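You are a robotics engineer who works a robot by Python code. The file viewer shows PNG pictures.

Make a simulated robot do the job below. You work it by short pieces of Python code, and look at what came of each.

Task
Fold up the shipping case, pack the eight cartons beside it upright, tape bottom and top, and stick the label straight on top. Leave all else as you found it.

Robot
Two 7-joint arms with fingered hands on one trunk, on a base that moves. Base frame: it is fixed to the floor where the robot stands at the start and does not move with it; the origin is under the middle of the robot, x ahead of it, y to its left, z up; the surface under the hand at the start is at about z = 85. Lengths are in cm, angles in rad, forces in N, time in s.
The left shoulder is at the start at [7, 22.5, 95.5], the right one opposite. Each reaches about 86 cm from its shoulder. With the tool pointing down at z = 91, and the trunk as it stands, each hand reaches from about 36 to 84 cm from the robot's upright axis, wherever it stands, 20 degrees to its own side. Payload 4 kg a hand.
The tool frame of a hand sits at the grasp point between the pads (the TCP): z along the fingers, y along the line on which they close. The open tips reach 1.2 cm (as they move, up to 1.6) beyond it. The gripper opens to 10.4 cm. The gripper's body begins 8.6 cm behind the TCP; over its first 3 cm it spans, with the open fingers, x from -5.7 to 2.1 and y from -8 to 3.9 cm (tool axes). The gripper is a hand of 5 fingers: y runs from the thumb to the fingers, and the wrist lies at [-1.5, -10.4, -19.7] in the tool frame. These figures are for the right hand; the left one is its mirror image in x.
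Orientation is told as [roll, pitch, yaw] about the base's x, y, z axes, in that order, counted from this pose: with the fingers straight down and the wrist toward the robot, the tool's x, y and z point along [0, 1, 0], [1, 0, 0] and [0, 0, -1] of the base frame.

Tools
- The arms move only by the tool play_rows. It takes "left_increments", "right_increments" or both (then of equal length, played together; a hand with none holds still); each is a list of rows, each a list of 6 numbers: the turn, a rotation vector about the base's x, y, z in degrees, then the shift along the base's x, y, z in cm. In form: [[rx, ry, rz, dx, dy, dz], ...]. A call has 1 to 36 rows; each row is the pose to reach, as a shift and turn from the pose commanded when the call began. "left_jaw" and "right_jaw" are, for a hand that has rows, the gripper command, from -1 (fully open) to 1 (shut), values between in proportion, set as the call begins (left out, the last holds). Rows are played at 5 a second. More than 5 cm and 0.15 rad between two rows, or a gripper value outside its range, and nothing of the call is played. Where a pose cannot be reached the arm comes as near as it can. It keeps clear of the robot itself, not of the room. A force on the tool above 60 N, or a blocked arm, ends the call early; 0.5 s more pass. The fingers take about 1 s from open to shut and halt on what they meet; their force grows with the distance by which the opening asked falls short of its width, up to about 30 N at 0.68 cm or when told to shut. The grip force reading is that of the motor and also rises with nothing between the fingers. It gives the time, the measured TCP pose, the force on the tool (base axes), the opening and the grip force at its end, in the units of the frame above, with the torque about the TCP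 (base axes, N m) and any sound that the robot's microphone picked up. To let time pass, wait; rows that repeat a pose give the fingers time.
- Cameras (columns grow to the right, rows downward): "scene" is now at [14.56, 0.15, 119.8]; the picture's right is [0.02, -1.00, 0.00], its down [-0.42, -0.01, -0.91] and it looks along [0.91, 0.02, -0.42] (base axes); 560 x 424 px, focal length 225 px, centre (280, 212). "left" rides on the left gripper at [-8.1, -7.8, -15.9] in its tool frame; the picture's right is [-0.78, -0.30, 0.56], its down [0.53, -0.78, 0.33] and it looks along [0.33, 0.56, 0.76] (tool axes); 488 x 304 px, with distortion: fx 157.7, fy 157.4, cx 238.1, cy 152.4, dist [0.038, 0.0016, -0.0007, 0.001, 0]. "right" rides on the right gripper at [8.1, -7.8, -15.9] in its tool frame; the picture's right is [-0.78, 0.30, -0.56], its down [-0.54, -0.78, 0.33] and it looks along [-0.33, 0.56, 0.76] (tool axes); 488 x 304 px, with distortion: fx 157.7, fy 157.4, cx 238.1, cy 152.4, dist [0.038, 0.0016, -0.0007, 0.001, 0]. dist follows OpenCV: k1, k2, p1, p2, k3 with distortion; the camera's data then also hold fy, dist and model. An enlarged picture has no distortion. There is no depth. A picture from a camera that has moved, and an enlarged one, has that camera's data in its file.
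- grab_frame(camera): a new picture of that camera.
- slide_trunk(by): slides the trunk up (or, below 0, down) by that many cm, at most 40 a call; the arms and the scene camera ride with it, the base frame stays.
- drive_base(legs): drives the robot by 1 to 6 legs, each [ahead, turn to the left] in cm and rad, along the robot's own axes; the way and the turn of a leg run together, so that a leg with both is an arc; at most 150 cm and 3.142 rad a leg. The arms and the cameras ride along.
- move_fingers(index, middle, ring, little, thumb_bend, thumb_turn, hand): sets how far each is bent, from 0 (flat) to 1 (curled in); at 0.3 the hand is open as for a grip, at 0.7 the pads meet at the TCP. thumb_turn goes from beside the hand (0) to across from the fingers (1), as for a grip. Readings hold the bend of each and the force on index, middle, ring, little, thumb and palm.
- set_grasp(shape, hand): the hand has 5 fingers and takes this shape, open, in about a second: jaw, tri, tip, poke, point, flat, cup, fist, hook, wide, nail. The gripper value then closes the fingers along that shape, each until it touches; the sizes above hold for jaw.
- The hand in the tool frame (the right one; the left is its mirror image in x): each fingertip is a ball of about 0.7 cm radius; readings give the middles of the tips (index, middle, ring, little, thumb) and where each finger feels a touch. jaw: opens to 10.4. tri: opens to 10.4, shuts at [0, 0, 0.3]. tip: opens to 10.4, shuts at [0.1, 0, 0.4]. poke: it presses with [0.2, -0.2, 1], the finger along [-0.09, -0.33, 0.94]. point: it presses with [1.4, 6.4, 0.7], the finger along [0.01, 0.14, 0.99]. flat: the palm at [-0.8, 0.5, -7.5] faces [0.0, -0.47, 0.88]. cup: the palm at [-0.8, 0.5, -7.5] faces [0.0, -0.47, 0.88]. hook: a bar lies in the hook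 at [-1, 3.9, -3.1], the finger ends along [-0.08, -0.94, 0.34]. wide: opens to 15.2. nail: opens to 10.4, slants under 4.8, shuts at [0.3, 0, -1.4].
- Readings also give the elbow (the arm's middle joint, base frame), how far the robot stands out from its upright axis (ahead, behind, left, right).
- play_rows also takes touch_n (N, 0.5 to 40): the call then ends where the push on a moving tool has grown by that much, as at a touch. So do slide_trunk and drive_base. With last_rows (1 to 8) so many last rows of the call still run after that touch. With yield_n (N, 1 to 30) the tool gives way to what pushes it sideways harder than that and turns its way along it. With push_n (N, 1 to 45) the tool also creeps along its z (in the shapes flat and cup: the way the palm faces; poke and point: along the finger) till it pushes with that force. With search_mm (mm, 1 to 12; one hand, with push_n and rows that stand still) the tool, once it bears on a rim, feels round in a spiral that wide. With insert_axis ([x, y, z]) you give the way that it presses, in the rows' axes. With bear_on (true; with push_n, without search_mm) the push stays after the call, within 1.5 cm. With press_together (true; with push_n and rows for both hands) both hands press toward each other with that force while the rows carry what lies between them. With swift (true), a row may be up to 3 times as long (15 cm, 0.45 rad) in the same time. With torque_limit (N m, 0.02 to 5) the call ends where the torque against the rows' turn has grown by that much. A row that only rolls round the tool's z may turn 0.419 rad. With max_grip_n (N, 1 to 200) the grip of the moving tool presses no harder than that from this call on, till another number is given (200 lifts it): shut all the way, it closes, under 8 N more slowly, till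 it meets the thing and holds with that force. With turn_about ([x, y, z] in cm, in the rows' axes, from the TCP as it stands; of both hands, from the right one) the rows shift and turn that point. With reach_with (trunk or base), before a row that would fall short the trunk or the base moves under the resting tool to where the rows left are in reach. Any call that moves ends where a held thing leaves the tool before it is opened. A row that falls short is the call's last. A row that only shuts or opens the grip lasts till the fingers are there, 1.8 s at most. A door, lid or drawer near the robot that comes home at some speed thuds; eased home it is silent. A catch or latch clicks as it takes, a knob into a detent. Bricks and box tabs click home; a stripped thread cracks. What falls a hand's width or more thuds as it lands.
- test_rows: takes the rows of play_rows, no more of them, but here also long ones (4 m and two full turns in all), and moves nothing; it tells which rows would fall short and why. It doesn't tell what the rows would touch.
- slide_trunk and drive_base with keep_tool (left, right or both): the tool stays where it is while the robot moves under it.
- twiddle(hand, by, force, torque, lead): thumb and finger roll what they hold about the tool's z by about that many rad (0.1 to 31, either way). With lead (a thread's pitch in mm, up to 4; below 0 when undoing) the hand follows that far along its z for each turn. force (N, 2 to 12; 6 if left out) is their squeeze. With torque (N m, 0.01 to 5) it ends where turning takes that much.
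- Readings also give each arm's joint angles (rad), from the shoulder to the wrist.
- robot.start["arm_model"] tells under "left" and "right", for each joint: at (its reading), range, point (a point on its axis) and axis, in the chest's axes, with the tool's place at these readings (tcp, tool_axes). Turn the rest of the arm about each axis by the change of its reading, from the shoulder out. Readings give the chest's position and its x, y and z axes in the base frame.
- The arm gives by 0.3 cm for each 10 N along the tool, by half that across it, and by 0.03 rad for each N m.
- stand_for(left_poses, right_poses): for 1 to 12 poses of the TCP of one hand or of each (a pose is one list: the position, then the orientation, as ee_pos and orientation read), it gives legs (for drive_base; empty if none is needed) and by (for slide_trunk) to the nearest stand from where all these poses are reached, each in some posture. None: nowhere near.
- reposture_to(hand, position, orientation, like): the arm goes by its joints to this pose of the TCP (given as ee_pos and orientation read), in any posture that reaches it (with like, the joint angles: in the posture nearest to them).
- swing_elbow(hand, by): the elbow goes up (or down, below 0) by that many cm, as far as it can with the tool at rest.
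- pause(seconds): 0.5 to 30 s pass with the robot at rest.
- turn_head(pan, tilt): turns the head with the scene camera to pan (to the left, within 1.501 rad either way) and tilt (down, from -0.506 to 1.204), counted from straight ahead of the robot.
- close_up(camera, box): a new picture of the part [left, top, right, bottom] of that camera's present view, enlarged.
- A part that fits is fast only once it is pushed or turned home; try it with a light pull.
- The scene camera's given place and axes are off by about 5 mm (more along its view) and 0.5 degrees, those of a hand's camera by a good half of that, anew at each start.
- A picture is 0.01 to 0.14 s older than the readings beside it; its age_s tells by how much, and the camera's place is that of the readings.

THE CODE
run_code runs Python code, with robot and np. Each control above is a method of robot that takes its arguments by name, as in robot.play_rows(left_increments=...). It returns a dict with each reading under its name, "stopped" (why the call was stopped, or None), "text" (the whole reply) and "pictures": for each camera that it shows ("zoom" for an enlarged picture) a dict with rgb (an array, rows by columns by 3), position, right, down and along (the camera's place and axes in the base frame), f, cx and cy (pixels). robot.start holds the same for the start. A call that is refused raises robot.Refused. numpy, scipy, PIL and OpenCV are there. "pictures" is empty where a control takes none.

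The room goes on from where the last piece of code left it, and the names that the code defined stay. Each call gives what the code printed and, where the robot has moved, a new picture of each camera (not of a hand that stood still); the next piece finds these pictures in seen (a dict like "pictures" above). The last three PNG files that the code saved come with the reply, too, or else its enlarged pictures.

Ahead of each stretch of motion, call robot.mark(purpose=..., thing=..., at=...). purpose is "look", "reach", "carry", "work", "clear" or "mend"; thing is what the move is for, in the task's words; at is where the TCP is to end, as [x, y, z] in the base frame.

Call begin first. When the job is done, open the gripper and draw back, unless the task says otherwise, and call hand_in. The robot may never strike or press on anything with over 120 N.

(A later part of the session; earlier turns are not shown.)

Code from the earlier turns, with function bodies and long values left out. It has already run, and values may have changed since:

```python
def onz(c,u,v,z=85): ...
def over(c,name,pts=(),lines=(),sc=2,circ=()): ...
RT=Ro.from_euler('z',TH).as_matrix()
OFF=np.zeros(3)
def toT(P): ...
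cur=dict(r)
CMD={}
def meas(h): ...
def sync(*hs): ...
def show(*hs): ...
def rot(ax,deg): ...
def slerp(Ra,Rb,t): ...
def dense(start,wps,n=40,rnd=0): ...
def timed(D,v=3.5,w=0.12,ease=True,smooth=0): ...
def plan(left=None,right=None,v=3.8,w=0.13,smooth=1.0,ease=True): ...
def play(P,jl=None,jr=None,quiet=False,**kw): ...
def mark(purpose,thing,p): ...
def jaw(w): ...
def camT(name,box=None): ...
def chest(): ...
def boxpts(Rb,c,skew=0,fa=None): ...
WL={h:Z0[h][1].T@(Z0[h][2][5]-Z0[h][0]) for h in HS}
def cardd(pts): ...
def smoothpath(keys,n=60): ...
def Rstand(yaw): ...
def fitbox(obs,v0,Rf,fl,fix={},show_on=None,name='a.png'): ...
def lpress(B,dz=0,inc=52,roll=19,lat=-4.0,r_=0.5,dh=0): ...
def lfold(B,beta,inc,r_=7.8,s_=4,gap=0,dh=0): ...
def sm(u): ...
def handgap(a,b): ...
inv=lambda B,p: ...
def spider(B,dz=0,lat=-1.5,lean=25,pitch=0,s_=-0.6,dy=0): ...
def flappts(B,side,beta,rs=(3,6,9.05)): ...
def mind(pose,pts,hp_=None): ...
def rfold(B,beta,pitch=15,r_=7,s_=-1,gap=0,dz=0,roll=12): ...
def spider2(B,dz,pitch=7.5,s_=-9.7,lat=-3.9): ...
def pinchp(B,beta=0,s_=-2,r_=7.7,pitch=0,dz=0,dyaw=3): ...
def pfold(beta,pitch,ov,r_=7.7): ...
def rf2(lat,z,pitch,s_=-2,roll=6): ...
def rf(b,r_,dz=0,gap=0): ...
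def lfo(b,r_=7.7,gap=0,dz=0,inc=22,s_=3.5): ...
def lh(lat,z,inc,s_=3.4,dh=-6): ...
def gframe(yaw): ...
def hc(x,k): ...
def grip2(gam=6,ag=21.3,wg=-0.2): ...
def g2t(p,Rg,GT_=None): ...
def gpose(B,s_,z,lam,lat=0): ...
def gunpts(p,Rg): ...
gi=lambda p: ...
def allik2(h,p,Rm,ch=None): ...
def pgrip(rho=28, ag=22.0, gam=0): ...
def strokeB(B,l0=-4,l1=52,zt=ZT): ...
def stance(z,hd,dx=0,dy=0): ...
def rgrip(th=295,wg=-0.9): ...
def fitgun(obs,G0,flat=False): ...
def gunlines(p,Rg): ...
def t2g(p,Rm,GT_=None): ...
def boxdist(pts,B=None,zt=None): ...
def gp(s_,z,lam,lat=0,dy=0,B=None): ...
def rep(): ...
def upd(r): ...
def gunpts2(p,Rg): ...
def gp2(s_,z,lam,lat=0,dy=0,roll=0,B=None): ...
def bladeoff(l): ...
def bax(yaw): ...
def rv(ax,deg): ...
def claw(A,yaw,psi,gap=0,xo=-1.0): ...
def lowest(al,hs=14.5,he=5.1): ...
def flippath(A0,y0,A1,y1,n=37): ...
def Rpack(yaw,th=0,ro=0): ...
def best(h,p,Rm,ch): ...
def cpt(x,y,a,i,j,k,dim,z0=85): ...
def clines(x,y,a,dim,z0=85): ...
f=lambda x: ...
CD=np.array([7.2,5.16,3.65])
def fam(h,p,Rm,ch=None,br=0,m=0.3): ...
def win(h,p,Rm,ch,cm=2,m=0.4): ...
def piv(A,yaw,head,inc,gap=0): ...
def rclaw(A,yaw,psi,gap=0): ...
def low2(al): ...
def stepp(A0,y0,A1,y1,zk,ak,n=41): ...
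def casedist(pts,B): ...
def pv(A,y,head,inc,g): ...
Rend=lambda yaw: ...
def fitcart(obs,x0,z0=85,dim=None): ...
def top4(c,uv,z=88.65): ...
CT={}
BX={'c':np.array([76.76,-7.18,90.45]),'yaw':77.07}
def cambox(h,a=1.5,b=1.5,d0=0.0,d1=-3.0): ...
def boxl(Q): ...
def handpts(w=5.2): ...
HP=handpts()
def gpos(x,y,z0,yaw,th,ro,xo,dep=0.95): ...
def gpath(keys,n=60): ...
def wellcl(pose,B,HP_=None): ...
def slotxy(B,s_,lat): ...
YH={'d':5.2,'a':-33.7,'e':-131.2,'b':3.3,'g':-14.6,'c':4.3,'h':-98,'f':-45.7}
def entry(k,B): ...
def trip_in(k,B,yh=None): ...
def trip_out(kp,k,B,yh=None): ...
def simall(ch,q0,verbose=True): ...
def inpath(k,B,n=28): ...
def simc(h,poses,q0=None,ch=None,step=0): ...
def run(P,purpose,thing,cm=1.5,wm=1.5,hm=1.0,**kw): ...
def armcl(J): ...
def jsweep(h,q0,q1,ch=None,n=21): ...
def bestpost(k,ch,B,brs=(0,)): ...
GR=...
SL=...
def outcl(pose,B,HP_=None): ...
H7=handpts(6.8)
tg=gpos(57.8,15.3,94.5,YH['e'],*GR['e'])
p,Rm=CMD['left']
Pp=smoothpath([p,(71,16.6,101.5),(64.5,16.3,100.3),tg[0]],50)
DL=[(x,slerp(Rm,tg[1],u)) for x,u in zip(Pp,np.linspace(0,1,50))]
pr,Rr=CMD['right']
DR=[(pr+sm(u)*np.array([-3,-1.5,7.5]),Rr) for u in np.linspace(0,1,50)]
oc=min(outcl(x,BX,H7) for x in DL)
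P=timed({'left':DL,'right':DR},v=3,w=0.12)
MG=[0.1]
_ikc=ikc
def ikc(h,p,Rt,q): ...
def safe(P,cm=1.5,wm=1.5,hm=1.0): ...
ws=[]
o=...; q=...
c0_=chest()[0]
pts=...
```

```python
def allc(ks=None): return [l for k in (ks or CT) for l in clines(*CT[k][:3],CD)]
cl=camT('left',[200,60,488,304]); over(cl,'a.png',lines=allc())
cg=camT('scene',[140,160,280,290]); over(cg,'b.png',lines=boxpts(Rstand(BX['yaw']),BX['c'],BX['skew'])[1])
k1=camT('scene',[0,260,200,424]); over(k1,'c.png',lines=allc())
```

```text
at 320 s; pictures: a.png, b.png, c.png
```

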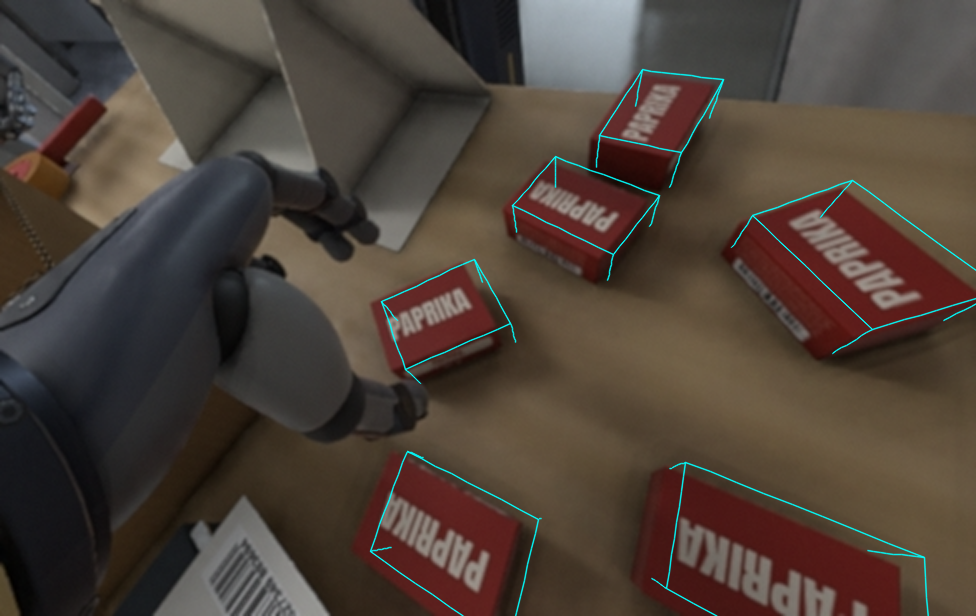

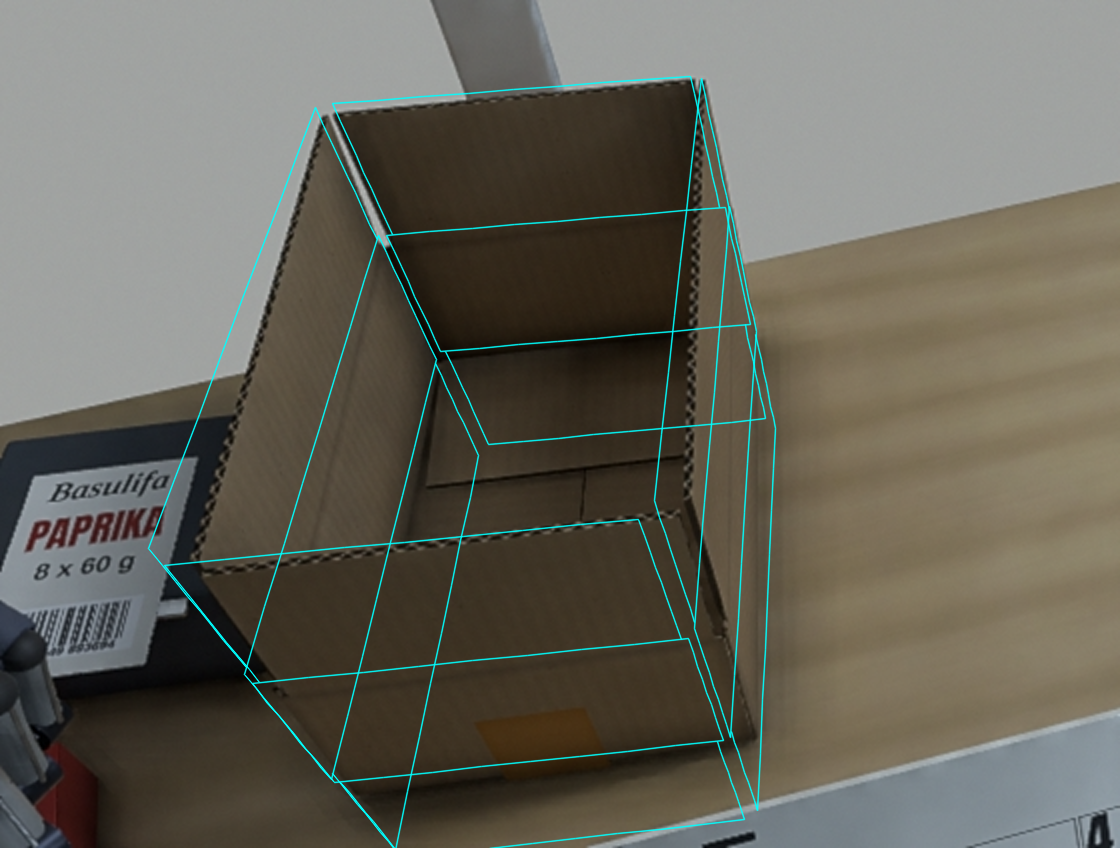

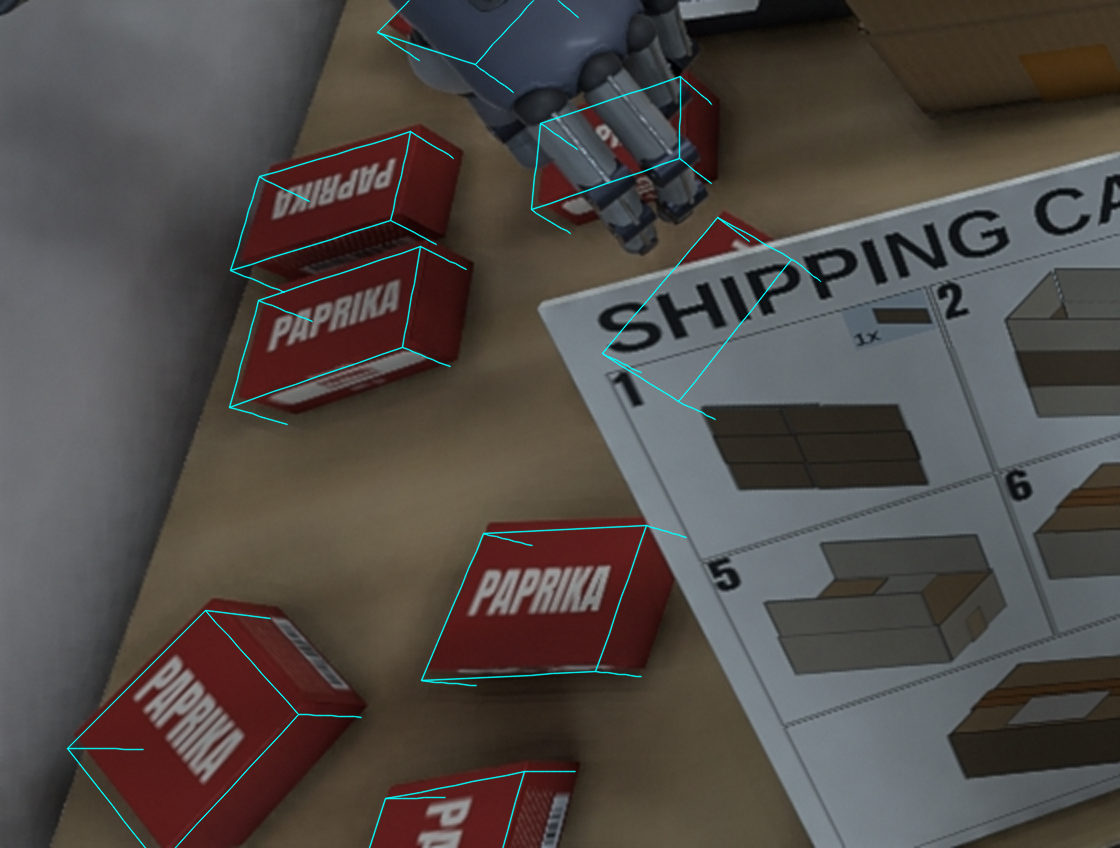

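```python
new={'e':top4(cl,[(372,302),(468,262),(503,325),(395,370)]),'g':top4(k1,[(487,523),(652,517),(601,664),(425,671)]),'c':top4(k1,[(265,289),(428,238),(410,339),(236,396)]),'b':top4(k1,[(266,168),(419,124),(398,211),(237,261)])}
gl=top4(cl,[(504,207),(546,160),(648,199),(601,256)])
for k,v in new.items(): print(k,v,v[:3]-CT[k][:3])
print('g left',gl[:3]-CT['g'][:3])
print('card corner',onz(k1,540/2,303/2,111.8))
```

```text
e [ 55.95  13.18 137.77   7.38   5.16   2.02] [ 0.35 -0.46 -0.98]
g [44.92 18.84 75.02  7.34  5.24  0.68] [ 0.28 -0.14 -0.4 ]
c [60.49 31.01 93.5   7.33  5.22  1.3 ] [ 0.39 -0.22 -0.82]
b [67.67 33.21 92.89  7.3   5.12 -0.34] [ 0.4  -0.25 -0.41]
g left [ 0.4  -0.51 -0.39]
card corner [ 46.71   6.8  111.8 ]
at 320 s; pictures: none, as the robot has not moved
```

```python
def reframe(deg,d=(0,0,0)):
    global RT,OFF
    c=chest()[0]*[1,1,0]; Rz=rot('z',deg); t=c-Rz@c+np.array(d,float)
    RT=RT@Rz.T; OFF=OFF-RT@t
    for h in CMD: CMD[h]=(Rz@CMD[h][0]+t,Rz@CMD[h][1])
reframe(0.53); print(meas('left')[0],CMD['left'][0])
cl=camT('left',[200,60,488,304]); cg=camT('scene',[140,160,280,290])
print(top4(cl,[(372,302),(468,262),(503,325),(395,370)]),CT['e'])
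v,Pn=fitbox([(('y-',1,-1,'t'),cg,322,118),(('y+',1,-1,'t'),cg,705,79),(('y-',1,1,'t'),cg,190,556),(('y+',1,1,'t'),cg,693,496),(('y+',-1,1,'w'),cg,756,737),(('y+',1,1,'w'),cg,726,628),(('y-',1,1,'w'),cg,272,690),(('x+',1,-1,'t'),cg,203,576),(('x+',1,1,'t'),cg,680,518),(('x-',1,-1,'t'),cg,333,113),(('x-',1,1,'t'),cg,693,78)],[76.5,-7,90.45,80,-1.7,0,0,0,0,0,0],Rstand,[('y-',1),('y+',1),('x+',1),('x-',1)],fix={2:90.45,5:0,6:0},show_on=cg)
print([inv({'c':v[:3],'yaw':v[3]},onz(cg,u/2,w/2,z)) for u,w,z in ((427,487,85.6),(584,470,85.6),(682,457,85.6),(583,520,85.3),(440,357,85.6))])
```

```text
[58.75 14.67 97.5 ] [58.75 14.67 97.5 ]
[ 55.69  13.57 138.3    7.38   5.16   2.02] [ 55.6   13.63 138.75]
fit [76.14 -7.31 90.45 80.4  -1.6   0.    0.    1.89 -0.4   0.41  0.44] res 2.3
[array([-3.95, -8.57, -4.85]), array([-4.05, -0.17, -4.85]), array([-4.28,  5.14, -4.85]), array([-0.93, -0.06, -5.15]), array([-13.38,  -9.15,  -4.85])]
at 320 s; pictures: a.png
```

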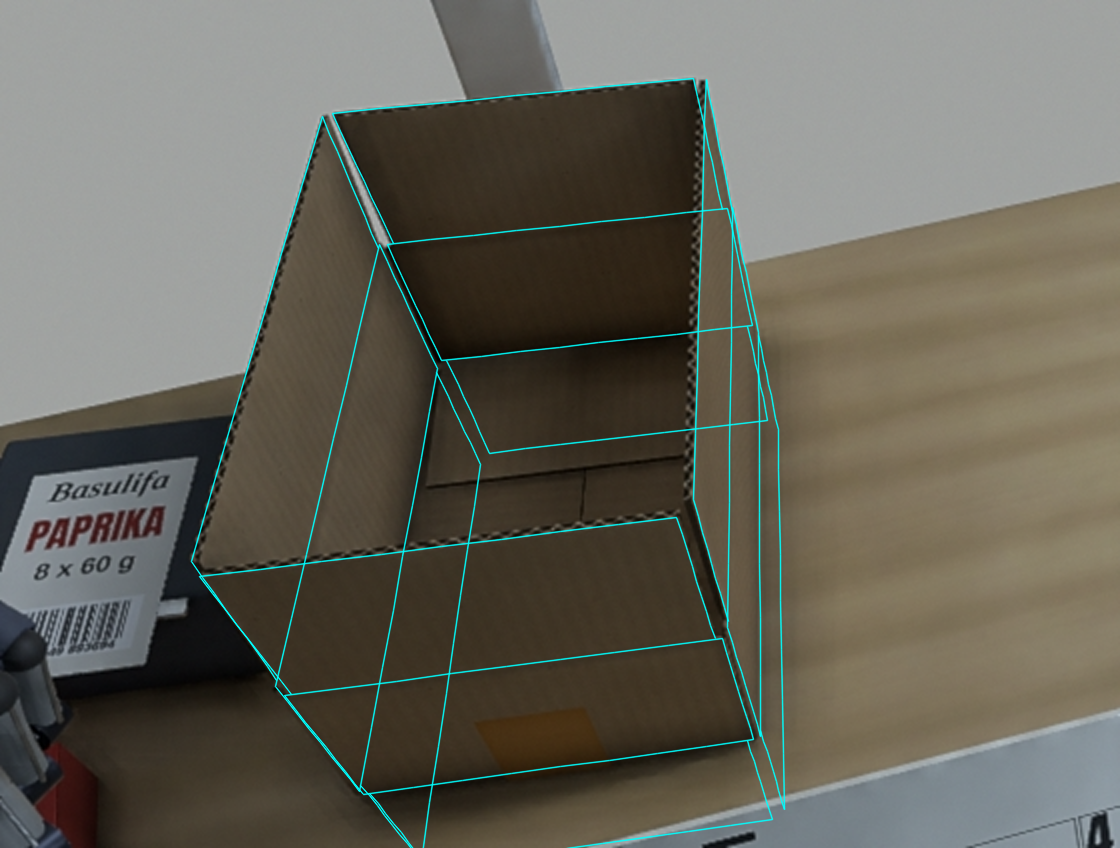

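```python
BX={'c':np.array([76.14,-7.31,90.45]),'yaw':80.4,'skew':-1.6}
CT['e']=np.array([55.65,13.58,138.5]); YH['e']=-131.5
def gk(k,z0,dx=0): return gpos(*CT[k][:2],z0,YH[k],*GR[k])
def shut(n=10,rows=1):
    p,Rm=CMD['left']; r=play({'left':[(p,Rm)]*rows},jl=1,max_grip_n=n); print('grip',cur['left_grip_force'],cur['left_width'],np.array(cur['left_fingertips'])[[0,1,4]].round(2).tolist()); return r
P=plan(left=[gk('e',89.5),gk('e',85)],v=2.2)
r=run(P,'reach','carton')
if r is not None and not r['stopped']:
    shut()
    cl=camT('left',[200,100,380,215]); over(cl,'a.png',lines=allc('e'))
```

```text
left 0.1 card/wall/hand/err (14.6, 2.7, 13.3, 0.0) q_end [ 0.85  1.19 -1.39  1.45  2.04 -1.46 -1.85] 
l p [56.48 12.67 87.96] err [-0.01 -0.21 -0.1 ] 0.4deg F [ 0.4  -0.06 -0.3 ] w 6.74 ff [0.1, 0.0, 0.0, 0.0, 0.1, 0.0] el [ 46.18  30.83 121.23] q [0.824, 1.19, -1.363, 1.459, 2.035, -1.464, -1.838]
l p [56.47 12.66 87.96] err [-0.02 -0.22 -0.1 ] 0.4deg F [-0.59  0.79  0.4 ] w 4.9 ff [0.7, 1.0, 0.0, 0.0, 1.9, 0.1] el [ 46.18  30.83 121.23] q [0.824, 1.189, -1.363, 1.459, 2.035, -1.464, -1.838]
grip 10.2 4.9 [[-0.81, 3.09, 0.43], [0.88, 3.16, 0.32], [-0.05, -3.46, 0.26]]
at 324 s; pictures: scene, left, a.png
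```

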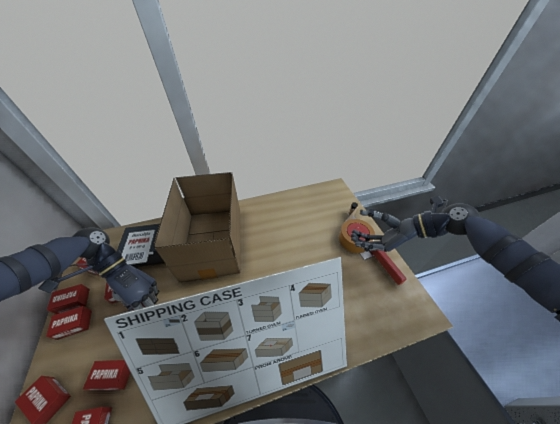

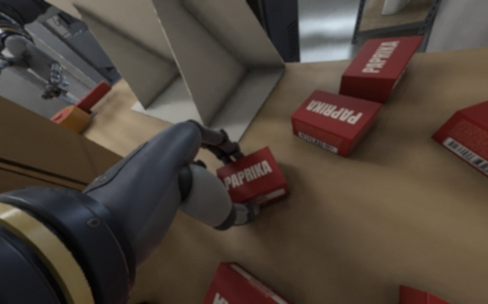

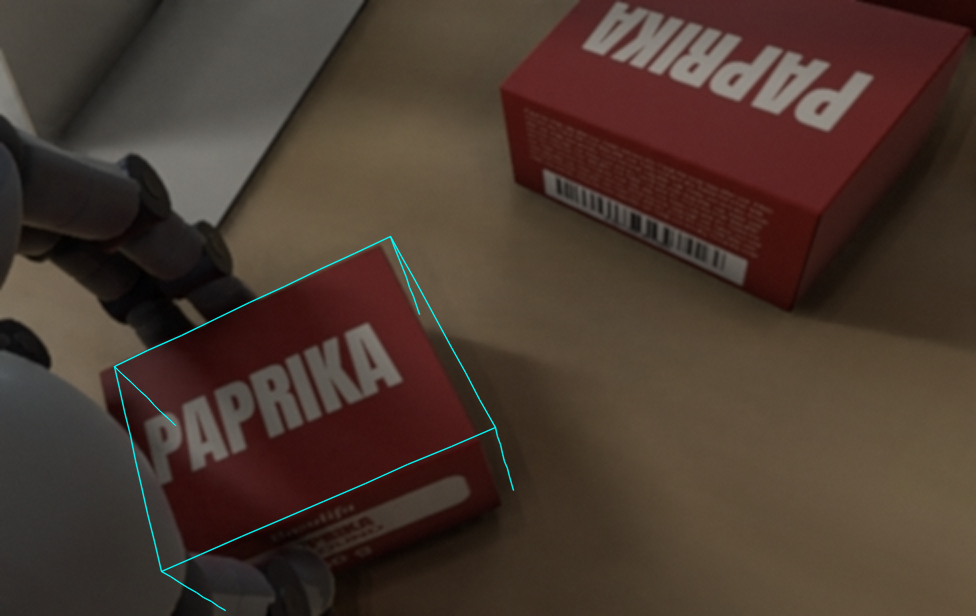

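```python
def setgrip(k,x):
    """x: carton x,y,angle on the table; returns tool pose in the carton frame whose yaw is the hand's"""
    global TC
    yh=YH[k]+((x[2]-90-YH[k]+90)%180-90); p,Rm=meas('left'); Rz=rot('z',yh)
    TC=(Rz.T@(p-[x[0],x[1],85]),Rz.T@Rm); print('TC',TC[0],'yh',yh); return yh
def hold(x,y,z0,yh):
    Rz=rot('z',yh); return (np.array([x,y,z0])+Rz@TC[0],Rz@TC[1])
def held(pose=None):
    p,Rm=pose or meas('left'); Rz=Rm@TC[1].T; return p-Rz@TC[0],Rz
CP=np.array([(i*CD[1]/2,j*CD[0]/2,k*CD[2]) for i in (1,-1) for j in (1,-1) for k in (0,1)])
def heldpts(pose=None):
    c,Rz=held(pose); return CP@Rz.T+c
def flapcl(pts,B):
    """distance of points to the four upright walls/flaps"""
    q=np.array([inv(B,x) for x in pts]); dz=np.maximum(q[:,2]-14.2,0); out=[]
    for a,b,ha,hb in ((0,1,13.18,9.3),(1,0,9.18,13.3)):
        out.append(np.sqrt((np.abs(q[:,a])-ha)**2+np.maximum(np.abs(q[:,b])-hb,0)**2+dz**2).min()-0.15)
    return min(out)
def densec(pose=None):
    c,Rz=held(pose); g=np.array([(i*CD[1]/2,j*CD[0]/2,k*CD[2]) for i in (1,0,-1) for j in np.linspace(-1,1,7) for k in (0,1)]); return g@Rz.T+c
x,e=fitcart([((1,1,1),cl,(382,245)),((1,-1,1),cl,(488,433)),((-1,1,1),cl,(101,373)),((1,-1,0),cl,(501,505))],CT['e']); print(x,e)
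y0=setgrip('e',x)
def carrypath(k,x,y0,sl,zend,ent=None,via=None,n=70):
    B=BX; yh=B['yaw']-90+0.5*B['skew']; ent=ent or (min(max(sl[0],-5.5),2.5),sl[1]*0.7)
    ex,ey=slotxy(B,*ent); sx_,sy_=slotxy(B,*sl); mx,my=slotxy(B,ent[0]*0.6+2,-13.5); mix=lambda u:y0+(yh-y0)*u
    v1=via or (x[0]+(mx-x[0])*0.25,x[1]+(my-x[1])*0.25)
    keys=[(x[0],x[1],85,y0),(x[0],x[1],91,y0),(*v1,102,mix(0.25)),(mx,my,107.3,mix(0.72)),(ex,ey,106.3,mix(0.985)),((ex+sx_)/2,(ey+sy_)/2,99,yh),(sx_,sy_,zend,yh)]
    return [hold(*k_) for k_ in smoothpath(keys,n)]
HP=handpts(5.2)
def pathcl(D): return [round(float(min(flapcl(densec(x),BX),flapcl(HP@x[1].T+x[0],BX))),1) for x in D]
D=carrypath('e',x,y0,SL['e'],91.5); print(pathcl(D)[::3]); print(simc('left',D,step=10)[1])
```

```text
[ 55.93  13.48 138.42] 2.8
TC [0.26 0.95 2.96] yh -131.57681623825476
[4.1, 4.1, 4.1, 4.1, 4.1, 3.5, 2.4, 2.2, 2.5, 3.0, 2.5, 2.5, 2.5, 2.3, 4.3, 3.4, 2.6, 2.2, 2.1, 1.8, 1.4, 1.1, 0.8, 0.5]
l 9 e0.0 el [ 45.33  32.13 123.29] wr [ 69.28  17.44 110.03] card 15.7 wall 3.1 hand 13.4 [ 0.88  1.25 -1.34  1.55  2.06 -1.52 -1.77]
l 19 e0.0 el [ 43.75  33.81 126.51] wr [ 70.59  20.02 119.15] card 17.5 wall 1.4 hand 12.9 [ 0.99  1.36 -1.24  1.61  2.2  -1.54 -1.5 ]
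l 29 e0.0 el [ 45.53  32.78 127.17] wr [ 74.96  22.84 126.33] card 17.1 wall 2.4 hand 23.1 [ 1.14  1.31 -1.16  1.42  2.2  -1.27 -0.9 ]
l 39 e0.0 el [ 48.85  30.24 127.39] wr [ 73.28  11.05 127.78] card 16.0 wall 5.0 hand 26.1 [ 1.29  1.19 -1.3   1.64  1.51 -0.82  0.31]
l 49 e0.0 el [ 54.03  24.08 125.7 ] wr [ 71.31  -1.73 125.84] card 12.8 wall 11.1 hand 25.3 [ 1.31  0.95 -1.36  1.71  0.95 -0.95  1.08]
l 59 e0.0 el [ 54.21  22.74 122.78] wr [ 71.88  -2.48 118.69] card 10.8 wall 12.5 hand 24.4 [ 1.19  0.89 -1.4   1.62  0.81 -0.83  1.15]
l 69 e0.0 el [ 54.39  20.76 119.89] wr [ 72.67  -3.14 112.15] card 8.4 wall 14.4 hand 24.8 [ 1.1   0.81 -1.43  1.48  0.71 -0.71  1.19]
(8.4, 1.0, 11.9, 0.0)
at 324 s; pictures: none, as the robot has not moved
```

```python
def kpath(keys,n=70): return [hold(*k_) for k_ in smoothpath(keys,n)]
yh=BX['yaw']-90+0.5*BX['skew']; mix=lambda u:y0+(yh-y0)*u
ex,ey=slotxy(BX,-4.5,2.6); sx_,sy_=slotxy(BX,*SL['e'])
D=kpath([(x[0],x[1],85,y0),(x[0]-0.3,x[1]-1.0,91,y0),(56.3,8.5,100.5,mix(0.04)),(62.5,1.0,107.2,mix(0.35)),(73,-7,107.5,mix(0.78)),(ex,ey,104,mix(0.99)),(*slotxy(BX,-6.4,3.6),97.5,yh),(sx_,sy_,91.5,yh)])
pc=pathcl(D); print(pc[::3]); print(simc('left',D,step=10)[1])
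P=timed({'left':D},v=3.6,w=0.14); print(len(P['left']))
if min(pc[:55])>1.5:
    r=run(P,'carry','carton into the case',wm=2.0,jl=1,max_grip_n=16)
    cg=camT('scene',[140,130,280,290]); over(cg,'b.png',pts=list(HP@meas('left')[1].T+meas('left')[0]))
    cl=camT('left',[150,60,400,220]); Q=heldpts(); over(cl,'a.png',lines=boxl(Q))
```

```text
[4.1, 4.1, 3.9, 3.5, 3.0, 2.8, 2.5, 3.6, 2.9, 1.6, 2.4, 2.6, 3.2, 5.4, 4.5, 3.5, 2.9, 2.5, 2.2, 1.9, 1.5, 1.1, 0.8, 0.5]
l 9 e0.0 el [ 45.27  32.25 123.58] wr [ 68.98  16.58 111.03] card 15.9 wall 3.0 hand 12.5 [ 0.89  1.26 -1.33  1.6   2.06 -1.52 -1.73]
l 19 e0.0 el [ 45.22  32.8  125.9 ] wr [ 69.23  13.82 120.56] card 16.8 wall 2.4 hand 9.2 [ 1.03  1.31 -1.24  1.75  2.15 -1.6  -1.46]
l 29 e0.0 el [ 45.68  32.68 127.22] wr [ 69.76  13.05 127.79] card 17.1 wall 2.5 hand 15.5 [ 1.15  1.31 -1.16  1.78  2.19 -1.3  -0.86]
l 39 e0.0 el [ 48.47  30.53 127.09] wr [ 67.97   6.37 128.15] card 16.0 wall 4.7 hand 20.6 [ 1.26  1.21 -1.27  1.88  1.48 -0.84  0.36]
l 49 e0.0 el [ 53.1   25.08 124.7 ] wr [ 70.03  -0.96 124.78] card 12.7 wall 10.1 hand 23.7 [ 1.24  0.98 -1.32  1.76  0.91 -0.95  1.09]
l 59 e0.0 el [ 53.93  22.73 121.86] wr [ 71.62  -2.55 118.24] card 10.3 wall 12.5 hand 24.1 [ 1.15  0.88 -1.35  1.63  0.79 -0.85  1.14]
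l 69 e0.0 el [ 54.12  20.76 119.23] wr [ 72.67  -3.14 112.15] card 8.1 wall 14.4 hand 24.8 [ 1.06  0.81 -1.38  1.48  0.71 -0.73  1.16]
(8.1, 2.4, 9.2, 0.0)
24
left 0.1 card/wall/hand/err (8.2, 2.4, 9.3, 0.0) q_end [ 1.07  0.81 -1.4   1.48  0.71 -0.72  1.17] 
l p [ 83.45 -11.62  94.24] err [ 0.04  0.01 -0.22] 0.3deg F [ 0.3   0.66 -0.2 ] w 4.51 ff [6.9, 8.1, 0.0, 0.0, 14.8, 0.0] el [ 54.13  20.64 119.23] q [1.065, 0.805, -1.384, 1.478, 0.709, -0.728, 1.162]
at 329 s; pictures: scene, left, b.png, a.png
```

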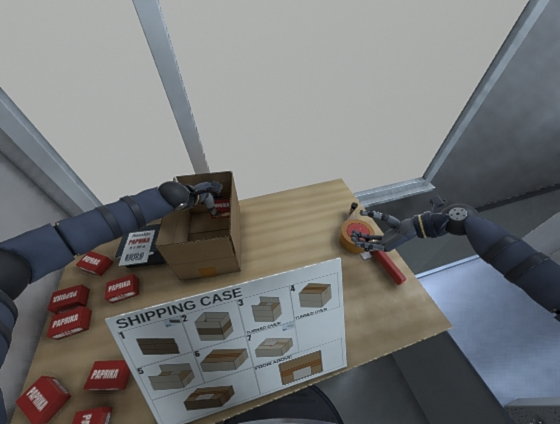

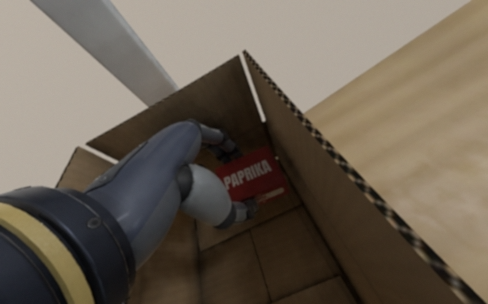

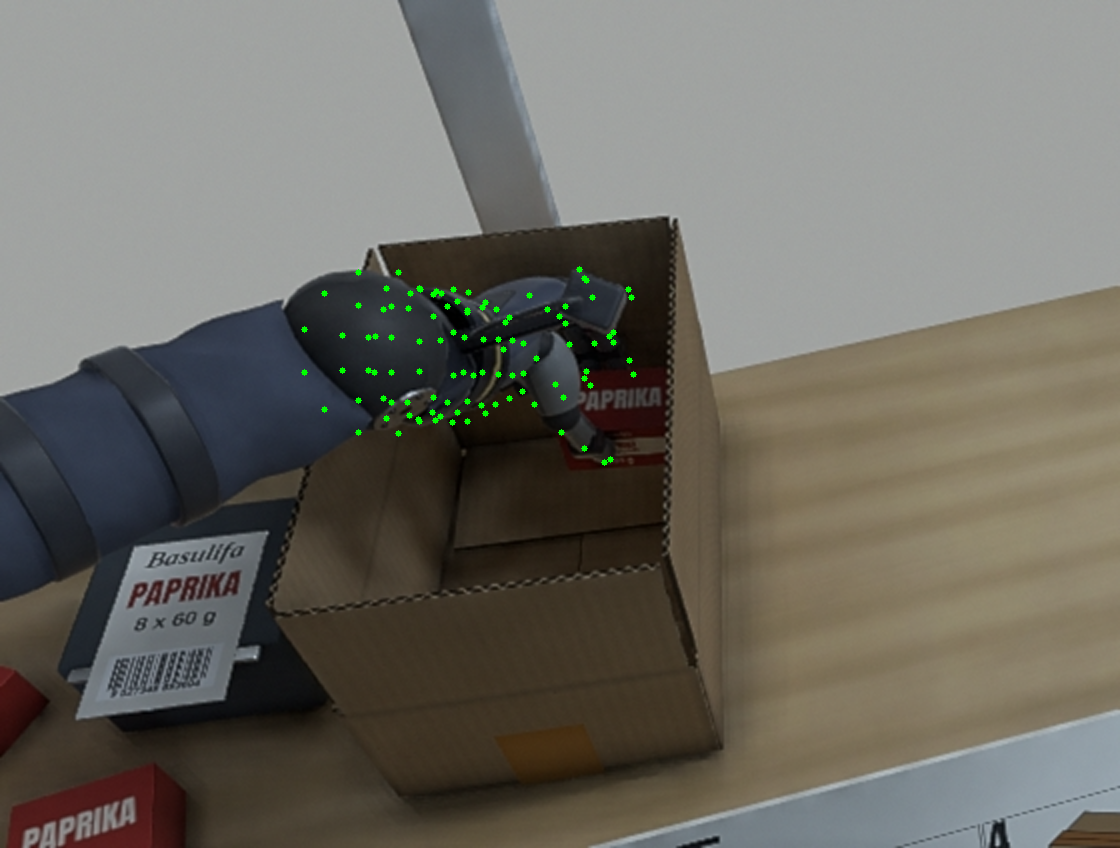

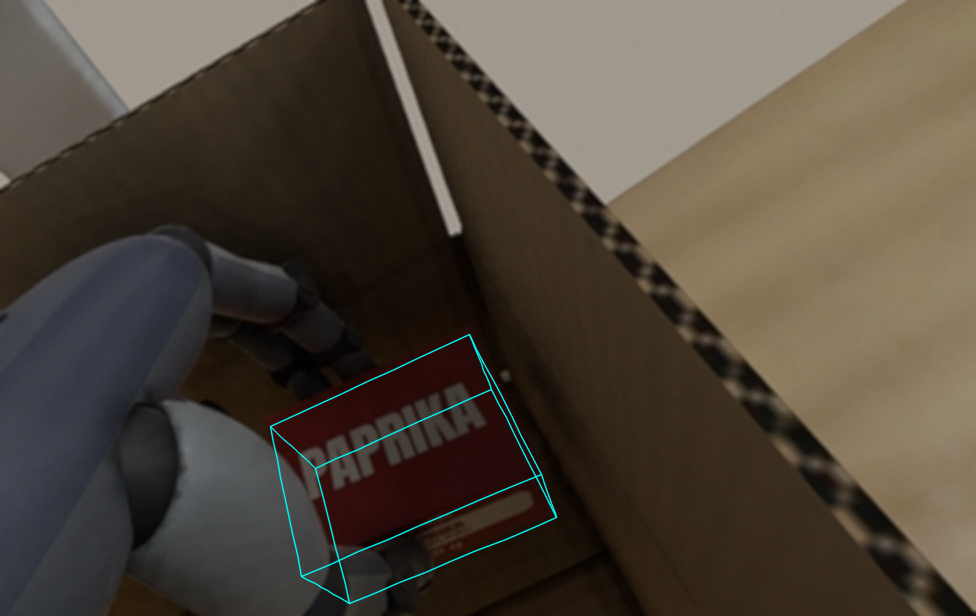

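```python
def slot(s_,lat,z0): return hold(*slotxy(BX,s_,lat),z0,BX['yaw']-90+0.5*BX['skew'])
def release(w=6.1,ds=0.15):
    p,Rm=CMD['left']; es=bax(BX['yaw'])[0]
    r=play({'left':[(p+es*ds*t,Rm) for t in (0.5,1)]},jl=jaw(w)); return r
P=plan(left=[slot(-7.5,4.1,85.85)],v=1.5)
r=run(P,'carry','carton into the case',touch_n=4); print('carton z',held()[0][2])
cl=camT('left',[150,60,400,220]); over(cl,'a.png',lines=boxl(heldpts()))
```

```text
left 0.1 card/wall/hand/err (6.0, 14.6, 24.8, 0.0) q_end [ 0.98  0.74 -1.4   1.35  0.63 -0.62  1.19] 
l p [ 83.5  -11.73  88.82] err [0.11 0.   0.01] 0.2deg F [-0.4   0.76  1.9 ] w 4.51 ff [7.0, 9.1, 0.1, 0.0, 15.0, 0.0] el [ 54.02  19.29 116.99] q [0.988, 0.744, -1.405, 1.36, 0.627, -0.62, 1.199]
carton z 85.85959020852196
at 332 s; pictures: scene, left, a.png
```

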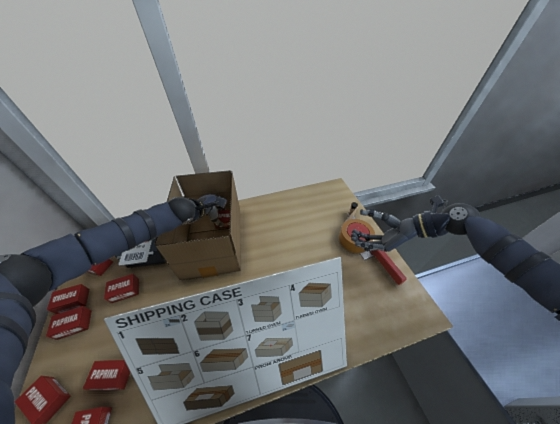

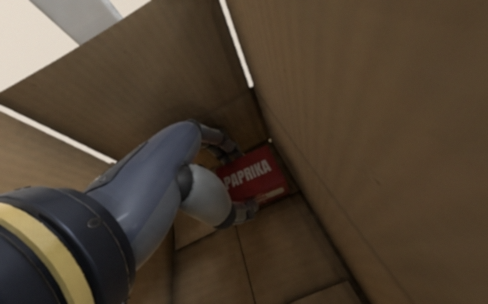

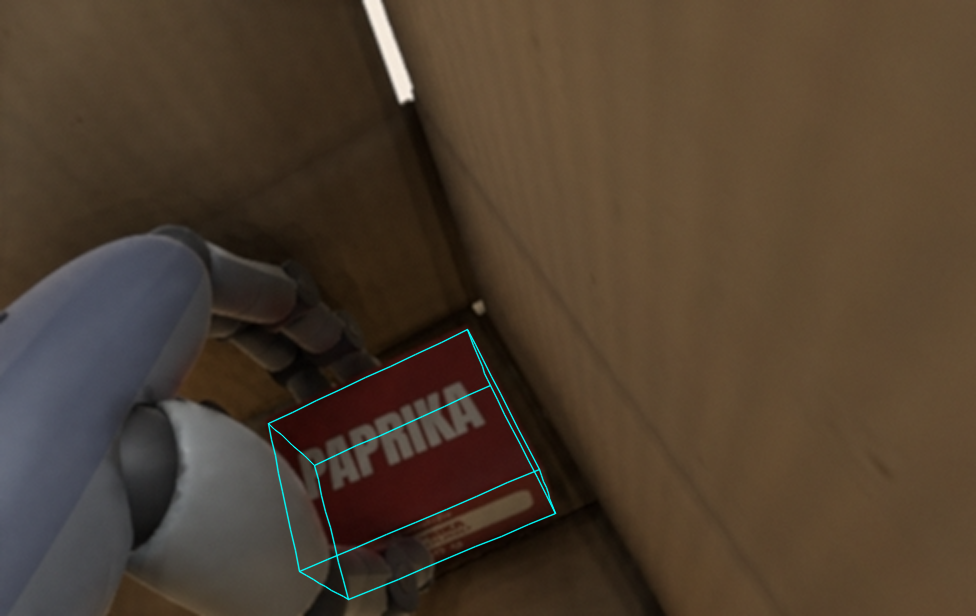

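```python
mark('clear','carton',CMD['left'][0]); release()
PL_={'e':(-7.5,4.1)}
def outpath(kp,k,vias,zend=89.0,n=70,rise=None):
    """from the present pose up out of the case to above carton k; vias: (x,y,z0,u)"""
    yh=BX['yaw']-90+0.5*BX['skew']; g0=np.array(GR[kp],float); g=np.array(GR[k],float); mix=lambda u:(yh+(YH[k]-yh)*u,*(g0+(g-g0)*u))
    s_,lat=PL_[kp]; keys=[(*slotxy(BX,s_+0.15,lat),85.8,*mix(0)),(*slotxy(BX,s_+0.2,lat),90,*mix(0))]
    keys+=[(x_,y_,z_,*mix(u)) for x_,y_,z_,u in vias]+[(*CT[k][:2],zend,*mix(1))]
    D=gpath(keys,n); d0=CMD['left'][0]-D[0][0]
    return [(p+d0*max(0,1-i/(0.3*n)),Rm) for i,(p,Rm) in enumerate(D)]
def handcl(D,w=6.4):
    H_=handpts(w); return [round(float(flapcl(H_@x[1].T+x[0],BX)),1) for x in D]
for g in ((-3,0,1.5),(3,-4,1.5)):
    GR['a']=g
    D=outpath('e','a',[(*slotxy(BX,-6.0,2.5),100,0.0),(81,-1,105.5,0.25),(81,13,103,0.65),(78.8,25.5,95,0.95)],zend=88.5)
    D2=D+dense(D[-1],[gk('a',85)],n=4)
    print(g,handcl(D)[::3]); q,o=simc('left',D2,step=12); print(o)
```

```text
l p [ 83.27 -11.68  88.65] err [ 0.02  0.03 -0.16] 0.2deg F [-1.05  0.45  0.  ] w 6.1 ff [0.1, 0.7, 0.0, 0.1, 0.1, 0.1] el [ 53.79  19.52 116.81] q [0.986, 0.745, -1.405, 1.365, 0.621, -0.623, 1.203]
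(-3, 0, 1.5) [0.3, 0.3, 0.3, 0.4, 0.5, 0.7, 1.2, 1.7, 2.3, 3.0, 3.1, 3.2, 2.4, 2.9, 4.6, 7.5, 10.5, 13.8, 16.7, 18.6, 19.0, 19.6, 20.0, 20.1]
l 11 e0.0 el [ 53.99  20.67 118.63] wr [ 72.41  -2.98 110.46] card 7.7 wall 14.5 hand 24.5 [ 1.04  0.8  -1.4   1.47  0.69 -0.69  1.18]
l 23 e0.0 el [ 53.4   24.23 123.28] wr [ 71.22  -1.09 120.74] card 11.6 wall 11.0 hand 23.9 [ 1.2   0.95 -1.36  1.68  0.86 -0.87  1.11]
l 35 e0.0 el [ 48.99  30.07 127.06] wr [ 71.15   8.3  126.75] card 15.7 wall 5.1 hand 25.1 [ 1.29  1.19 -1.33  1.74  1.18 -0.87  0.72]
l 47 e0.0 el [ 43.45  34.18 128.35] wr [ 71.54  21.5  124.48] card 18.1 wall 1.0 hand 22.9 [ 1.21  1.4  -1.34  1.6   1.58 -0.74  0.02]
l 59 e0.0 el [ 40.6   35.62 128.37] wr [ 69.04  32.62 116.24] card 18.8 wall -0.4 hand 22.5 [ 1.01  1.49 -1.41  1.38  2.11 -0.57 -0.74]
l 71 e0.0 el [ 41.7   34.88 126.29] wr [ 68.04  35.39 109.82] card 18.0 wall 0.3 hand 24.2 [ 0.85  1.42 -1.43  1.22  2.43 -0.5  -1.11]
l 74 e0.0 el [ 42.49  34.22 124.84] wr [ 68.04  35.39 107.2 ] card 17.3 wall 1.0 hand 24.9 [ 0.79  1.37 -1.41  1.16  2.52 -0.48 -1.21]
(6.1, -0.4, 22.0, 0.0)
(3, -4, 1.5) [0.3, 0.3, 0.3, 0.4, 0.5, 0.7, 1.2, 1.7, 2.3, 3.0, 3.1, 3.1, 2.5, 2.7, 4.5, 7.4, 10.4, 13.6, 16.0, 17.2, 17.5, 17.9, 18.3, 18.3]
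l 11 e0.0 el [ 53.99  20.67 118.63] wr [ 72.41  -2.98 110.46] card 7.7 wall 14.5 hand 24.5 [ 1.04  0.8  -1.4   1.47  0.69 -0.69  1.18]
l 23 e0.0 el [ 53.4   24.23 123.28] wr [ 71.22  -1.09 120.74] card 11.6 wall 11.0 hand 23.9 [ 1.2   0.95 -1.36  1.68  0.86 -0.87  1.11]
l 35 e0.0 el [ 49.46  29.66 127.12] wr [ 71.54   7.81 127.17] card 15.6 wall 5.5 hand 25.5 [ 1.3   1.17 -1.33  1.73  1.19 -0.91  0.71]
l 47 e0.0 el [ 44.52  33.53 128.23] wr [ 72.36  20.03 125.4 ] card 17.7 wall 1.7 hand 23.4 [ 1.25  1.36 -1.35  1.59  1.5  -0.84  0.07]
l 59 e0.0 el [ 41.31  35.29 128.24] wr [ 70.    30.38 117.36] card 18.6 wall -0.1 hand 22.1 [ 1.07  1.47 -1.43  1.41  1.82 -0.64 -0.5 ]
l 71 e0.0 el [ 42.16  34.68 126.53] wr [ 69.    33.05 110.97] card 17.9 wall 0.5 hand 23.5 [ 0.93  1.42 -1.47  1.28  2.05 -0.51 -0.78]
l 74 e0.0 el [ 42.97  34.04 125.26] wr [ 69.01  33.06 108.34] card 17.3 wall 1.2 hand 24.1 [ 0.88  1.37 -1.47  1.22  2.12 -0.47 -0.87]
(6.1, -0.1, 21.9, 0.0)
at 333 s; pictures: scene, left
```

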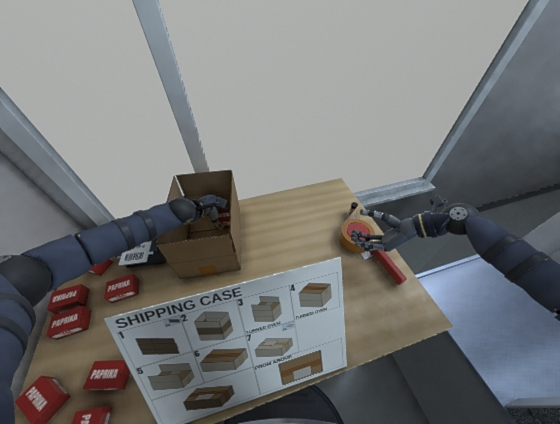

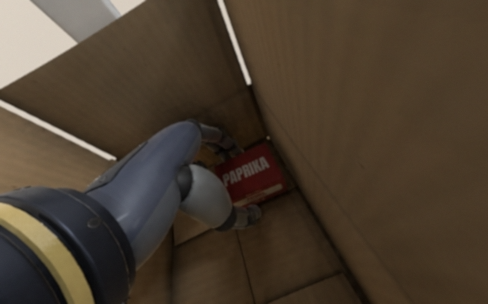

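```python
GR['a']=(0,-3,1.5); SL['a']=(-7.2,-4.4)
yh=BX['yaw']-90+0.5*BX['skew']
top=gpos(*slotxy(BX,-5.5,1.0),105.0,yh,*GR['e'])
Dup=gpath([(*slotxy(BX,-7.35,4.1),85.8,yh,*GR['e']),(*slotxy(BX,-7.3,4.1),90,yh,*GR['e']),(*slotxy(BX,-6.3,3),98,yh,*GR['e']),(*slotxy(BX,-5.5,1.0),105.0,yh,*GR['e'])],30)
qtop,o=simc('left',Dup); print(o,qtop)
def inD(k,y0=None,zend=85.8):
    x=CT[k]; g=GR[k]; y0=YH[k]; mix=lambda u:y0+(yh-y0)*u; sl=SL[k]
    return gpath([(x[0],x[1],85,y0,*g),(x[0],x[1],91,y0,*g),(79,21,101,mix(.3),*g),(80.5,8,107.2,mix(.75),*g),(*slotxy(BX,-5.5,-2.8),105.5,yh,*g),(*slotxy(BX,-6.5,-4),97,yh,*g),(*slotxy(BX,*sl),91,yh,*g),(*slotxy(BX,*sl),zend,yh,*g)],40)
H6=handpts(6.4)
for zh in (93,):
  tg=gk('a',zh)
  for sw,a,b,q_ in fam('left',*tg,None,0,0.2):
    if sw%10==0 and -60<=sw<=-20:
        js=jsweep('left',qtop,q_); 
        q,o1=simc('left',dense(tg,[gk('a',85)],n=5),q_); q,o2=simc('left',inD('a'),q)
        print(sw,'sweep card %.1f wall %.1f flap %.1f zmin %.1f'%(min(x[3] for x in js),min(x[4] for x in js),min(flapcl(H6@x[1].T+x[0],BX) for x in js),min(x[0][2] for x in js)),'down',o1[:2],'in',o2[:2],q_)
        if sw==-40: print(np.array([x[0] for x in js[::2]]))
```

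```text
(6.2, 9.5, 23.9, 0.0) [ 1.27  1.01 -1.32  1.74  0.96 -0.94  1.05]
-60 sweep card 8.1 wall 4.3 flap 2.8 zmin 96.1 down (9.0, 4.3) in (-4.6, 4.3) [ 0.18  0.73  0.52  1.37  0.97 -1.42 -0.82]
-50 sweep card 9.4 wall 4.3 flap 0.5 zmin 96.1 down (10.8, 4.3) in (-2.0, 4.3) [ 0.12  0.83  0.43  1.37  1.09 -1.32 -0.76]
-40 sweep card 10.5 wall 4.3 flap 0.3 zmin 96.1 down (12.4, 4.3) in (-0.5, 4.3) [ 0.05  0.93  0.34  1.37  1.21 -1.22 -0.71]
[[ 81.58  -8.14 108.06]
 [ 82.23  -6.86 107.69]
 [ 82.83  -5.   107.08]
 [ 83.3   -2.54 106.21]
 [ 83.57   0.48 105.08]
 [ 83.56   4.03 103.73]
 [ 83.18   8.07 102.2 ]
 [ 82.36  12.53 100.56]
 [ 81.04  17.36  98.92]
 [ 79.17  22.47  97.37]
 [ 76.75  27.77  96.05]]
-30 sweep card 11.4 wall 3.0 flap -0.1 zmin 96.1 down (13.6, 3.0) in (0.5, 2.7) [-0.    1.03  0.24  1.37  1.33 -1.11 -0.67]
-20 sweep card 12.1 wall 1.4 flap 0.1 zmin 96.1 down (14.5, 1.4) in (1.0, 1.0) [-0.04  1.13  0.14  1.37  1.45 -1.   -0.65]
at 333 s; pictures: none, as the robot has not moved
```

```python
gT=(3,7,0); topk=(*slotxy(BX,0,0),106.0,yh,*gT); top=gpos(*topk)
def to_pick(k,g,y0,n=30):
    x,y=CT[k][:2]; g=np.array(g,float); mx,my=slotxy(BX,2,-13.5); v1=(x+(mx-x)*0.25,y+(my-y)*0.25)
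    return gpath([(*topk[:4],*g),(mx,my,106.5,yh+(y0-yh)*0.3,*g),(*v1,100,yh+(y0-yh)*0.8,*g),(x,y,90.5,y0,*g),(x,y,85,y0,*g)],n)
def to_slot(sl,g,n=12):
    return gpath([(*topk[:4],*g),(*slotxy(BX,min(sl[0],2.5)*0.8,sl[1]*0.8),98,yh,*g),(*slotxy(BX,*sl),91,yh,*g),(*slotxy(BX,*sl),85.8,yh,*g)],n)
FMt={sw:q_ for sw,a,b,q_ in fam('left',*top,None,0,0.1)}
sws=[-70,-60,-50,-40,-30]
print('sw',sws)
for nm,sl,g in (('L1',(-7,-4.3),(3,0,1.5)),('L1',(-7.6,-4.3),(-5,0,1.5)),('R2',(-5,4),(0,15,-1.1)),('L2',(-5,-4.3),(3,0,1.5)),('R3',(2.5,4),(5,15,-1.1)),('L3',(2.5,-4.3),(5,0,1.5)),('R4',(8,4),(8,15,-1.1)),('L4',(8,-4.3),(7,-5,1.5))):
    print(nm,[simc('left',to_slot(sl,g),FMt[sw])[1][0] for sw in sws])
for k,g,y0 in (('a',(3,-3,1.5),-33.7),('b',(5,0,1.5),3.3),('c',(5,0,1.5),4.3),('d',(0,15,-1.1),5.2),('g',(5,15,-1.1),-14.6),('f',(7,-7,1.5),-45.7),('h',(8,15,-1.1),-98),('h',(8,-5,1.5),-98)):
    print(k,[(lambda o:(o[0],o[1],o[3]))(simc('left',to_pick(k,g,y0),FMt[sw])[1]) for sw in sws])
```

```text
sw [-70, -60, -50, -40, -30]
L1 [-4.8, -1.9, 0.0, 1.4, 3.0]
L1 [-3.8, -0.9, 1.2, 2.5, 3.8]
R2 [-5.8, -3.2, -0.4, 1.6, 3.0]
L2 [-4.8, -1.9, 1.2, 2.6, 4.0]
R3 [-5.0, -1.1, 1.8, 3.4, 4.7]
L3 [-5.1, -1.9, 1.1, 4.0, 5.5]
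R4 [-4.7, -1.1, 0.8, 2.0, 3.3]
L4 [1.3, 2.4, 1.1, 2.4, 3.4]
a [(-4.9, 4.9, 0.0), (-1.8, 4.9, 0.0), (1.2, 2.4, 0.0), (4.0, -0.9, 0.0), (6.7, -1.0, 0.0)]
b [(-5.1, 5.2, 0.0), (-1.9, 5.2, 0.0), (1.1, 2.1, 0.0), (4.0, -0.8, 0.0), (6.8, -1.8, 0.0)]
c [(-5.1, 7.3, 0.0), (-1.9, 6.7, 0.0), (1.1, 2.1, 0.0), (4.0, -1.1, 0.0), (6.8, -2.5, 0.0)]
d [(-3.2, 12.2, 0.0), (0.4, 10.3, 0.0), (3.6, 5.4, 0.0), (6.8, 0.3, 0.0), (9.7, -2.1, 0.0)]
g [(-3.8, 9.6, 0.0), (-0.4, 9.6, 0.0), (2.8, 4.8, 0.0), (6.1, 0.1, 0.0), (9.1, -2.7, 0.0)]
f [(1.8, -1.5, 0.0), (4.2, -1.7, 0.0), (1.2, -0.5, 0.0), (3.8, -1.3, 0.0), (6.4, -1.7, 0.0)]
h [(-4.2, 2.2, 0.0), (-0.8, 2.6, 0.0), (2.5, 1.9, 0.0), (5.7, -0.4, 0.0), (8.7, -1.9, 0.0)]
h [(1.9, -1.2, 0.1), (4.2, -2.6, 0.1), (1.2, -0.1, 0.1), (3.8, -2.6, 0.1), (6.4, -2.5, 0.1)]
at 333 s; pictures: none, as the robot has not moved
```

```python
def jcheck(q0,q1,H_,cart=False):
    js=jsweep('left',q0,q1,n=25); fl=99; hc_=99; hw=99
    for p,Rm,J,a,b in js:
        pts=H_@Rm.T+p
        if cart: pts=np.vstack([pts,densec((p,Rm))])
        q_=np.array([inv(BX,x) for x in pts]); d=np.c_[np.abs(q_[:,0])-13.4,np.abs(q_[:,1])-9.35,q_[:,2]-14.2]
        fl=min(fl,(np.linalg.norm(np.maximum(d,0),axis=1)+np.minimum(d.max(1),0)).min())
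        d=np.c_[np.abs(pts[:,0]-78)-8.6,np.abs(pts[:,1]-14.5)-7,pts[:,2]-92.7]; fl=min(fl,(np.linalg.norm(np.maximum(d,0),axis=1)).min())
        hc_=min(hc_,cardd(pts).min()); hw=min(hw,43-pts[:,1].max())
    return np.array([min(min(x[3] for x in js),hc_),min(min(x[4] for x in js),hw),fl]).round(1)
def search_out(k,qtop,zs=(91,95,99,103),show_=4):
    res=[]
    for zh in zs:
        tg=gk(k,zh)
        for br in (0,):
          for sw,a,b,q_ in fam('left',*tg,None,br,0.12):
            if sw%10 or not -90<=sw<=0 or a<3 or b<3: continue
            j=jcheck(qtop,q_,H6); q,o=simc('left',dense(tg,[gk(k,85)],n=5),q_)
            res.append((min(j[0],j[1],j[2]+1,o[0],o[1],4)-5*o[3]-0.02*zh-0.05*np.abs(q_-qtop).max(),zh,sw,j,o,q_))
    res.sort(key=lambda x:-x[0])
    for x in res[:show_]: print(x[1:])
    return res
for lat,z0 in ((1,106),(-5,106),(-9,106)):
    Dup=gpath([(*slotxy(BX,-7.35,4.1),85.8,yh,*GR['e']),(*slotxy(BX,-7.3,4.1),90,yh,*GR['e']),(*slotxy(BX,-6.3,2.5),98,yh,*GR['e']),(*slotxy(BX,-5.5,min(1,lat/2+1)),104,yh,*GR['e']),(*slotxy(BX,-5.5,lat),z0,yh,*GR['e'])],30)
    qtop,o=simc('left',Dup); print('lat',lat,o,min(handcl(Dup[15:]))); res=search_out('a',qtop,show_=3)
```

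```text
lat 1 (6.2, 9.5, 24.0, 0.0) 1.8
(95, -60, array([8.4, 4.3, 3.1]), (9.0, 4.3, 22.9, 0.0), array([ 0.2 ,  0.75,  0.52,  1.4 ,  0.98, -1.46, -0.79]))
(95, -70, array([6.8, 4.3, 3.1]), (6.4, 4.3, 22.9, 0.0), array([ 0.27,  0.66,  0.61,  1.4 ,  0.85, -1.55, -0.86]))
(99, -50, array([10.3,  4.3,  3.1]), (10.9, 4.3, 22.9, 0.0), array([ 0.15,  0.9 ,  0.44,  1.44,  1.12, -1.43, -0.67]))
lat -5 (6.2, 6.4, 24.0, 0.0) 1.7
(95, -50, array([10.7,  4.3,  3.1]), (10.8, 4.3, 22.9, 0.0), array([ 0.12,  0.85,  0.44,  1.4 ,  1.1 , -1.36, -0.73]))
(95, -60, array([9.2, 4.3, 3.1]), (9.0, 4.3, 22.9, 0.0), array([ 0.2 ,  0.75,  0.52,  1.4 ,  0.98, -1.46, -0.79]))
(95, -70, array([7.5, 4.3, 3.1]), (6.4, 4.3, 22.9, 0.0), array([ 0.27,  0.66,  0.61,  1.4 ,  0.85, -1.55, -0.86]))
lat -9 (6.2, 4.8, 23.9, 0.0) 1.7
(95, -40, array([12.6,  4.3,  3.2]), (12.4, 4.3, 22.9, 0.0), array([ 0.06,  0.95,  0.35,  1.4 ,  1.22, -1.25, -0.68]))
(95, -50, array([11.2,  4.3,  3.2]), (10.8, 4.3, 22.9, 0.0), array([ 0.12,  0.85,  0.44,  1.4 ,  1.1 , -1.36, -0.73]))
(95, -60, array([9.6, 4.3, 3.2]), (9.0, 4.3, 22.9, 0.0), array([ 0.2 ,  0.75,  0.52,  1.4 ,  0.98, -1.46, -0.79]))
at 333 s; pictures: none, as the robot has not moved
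```

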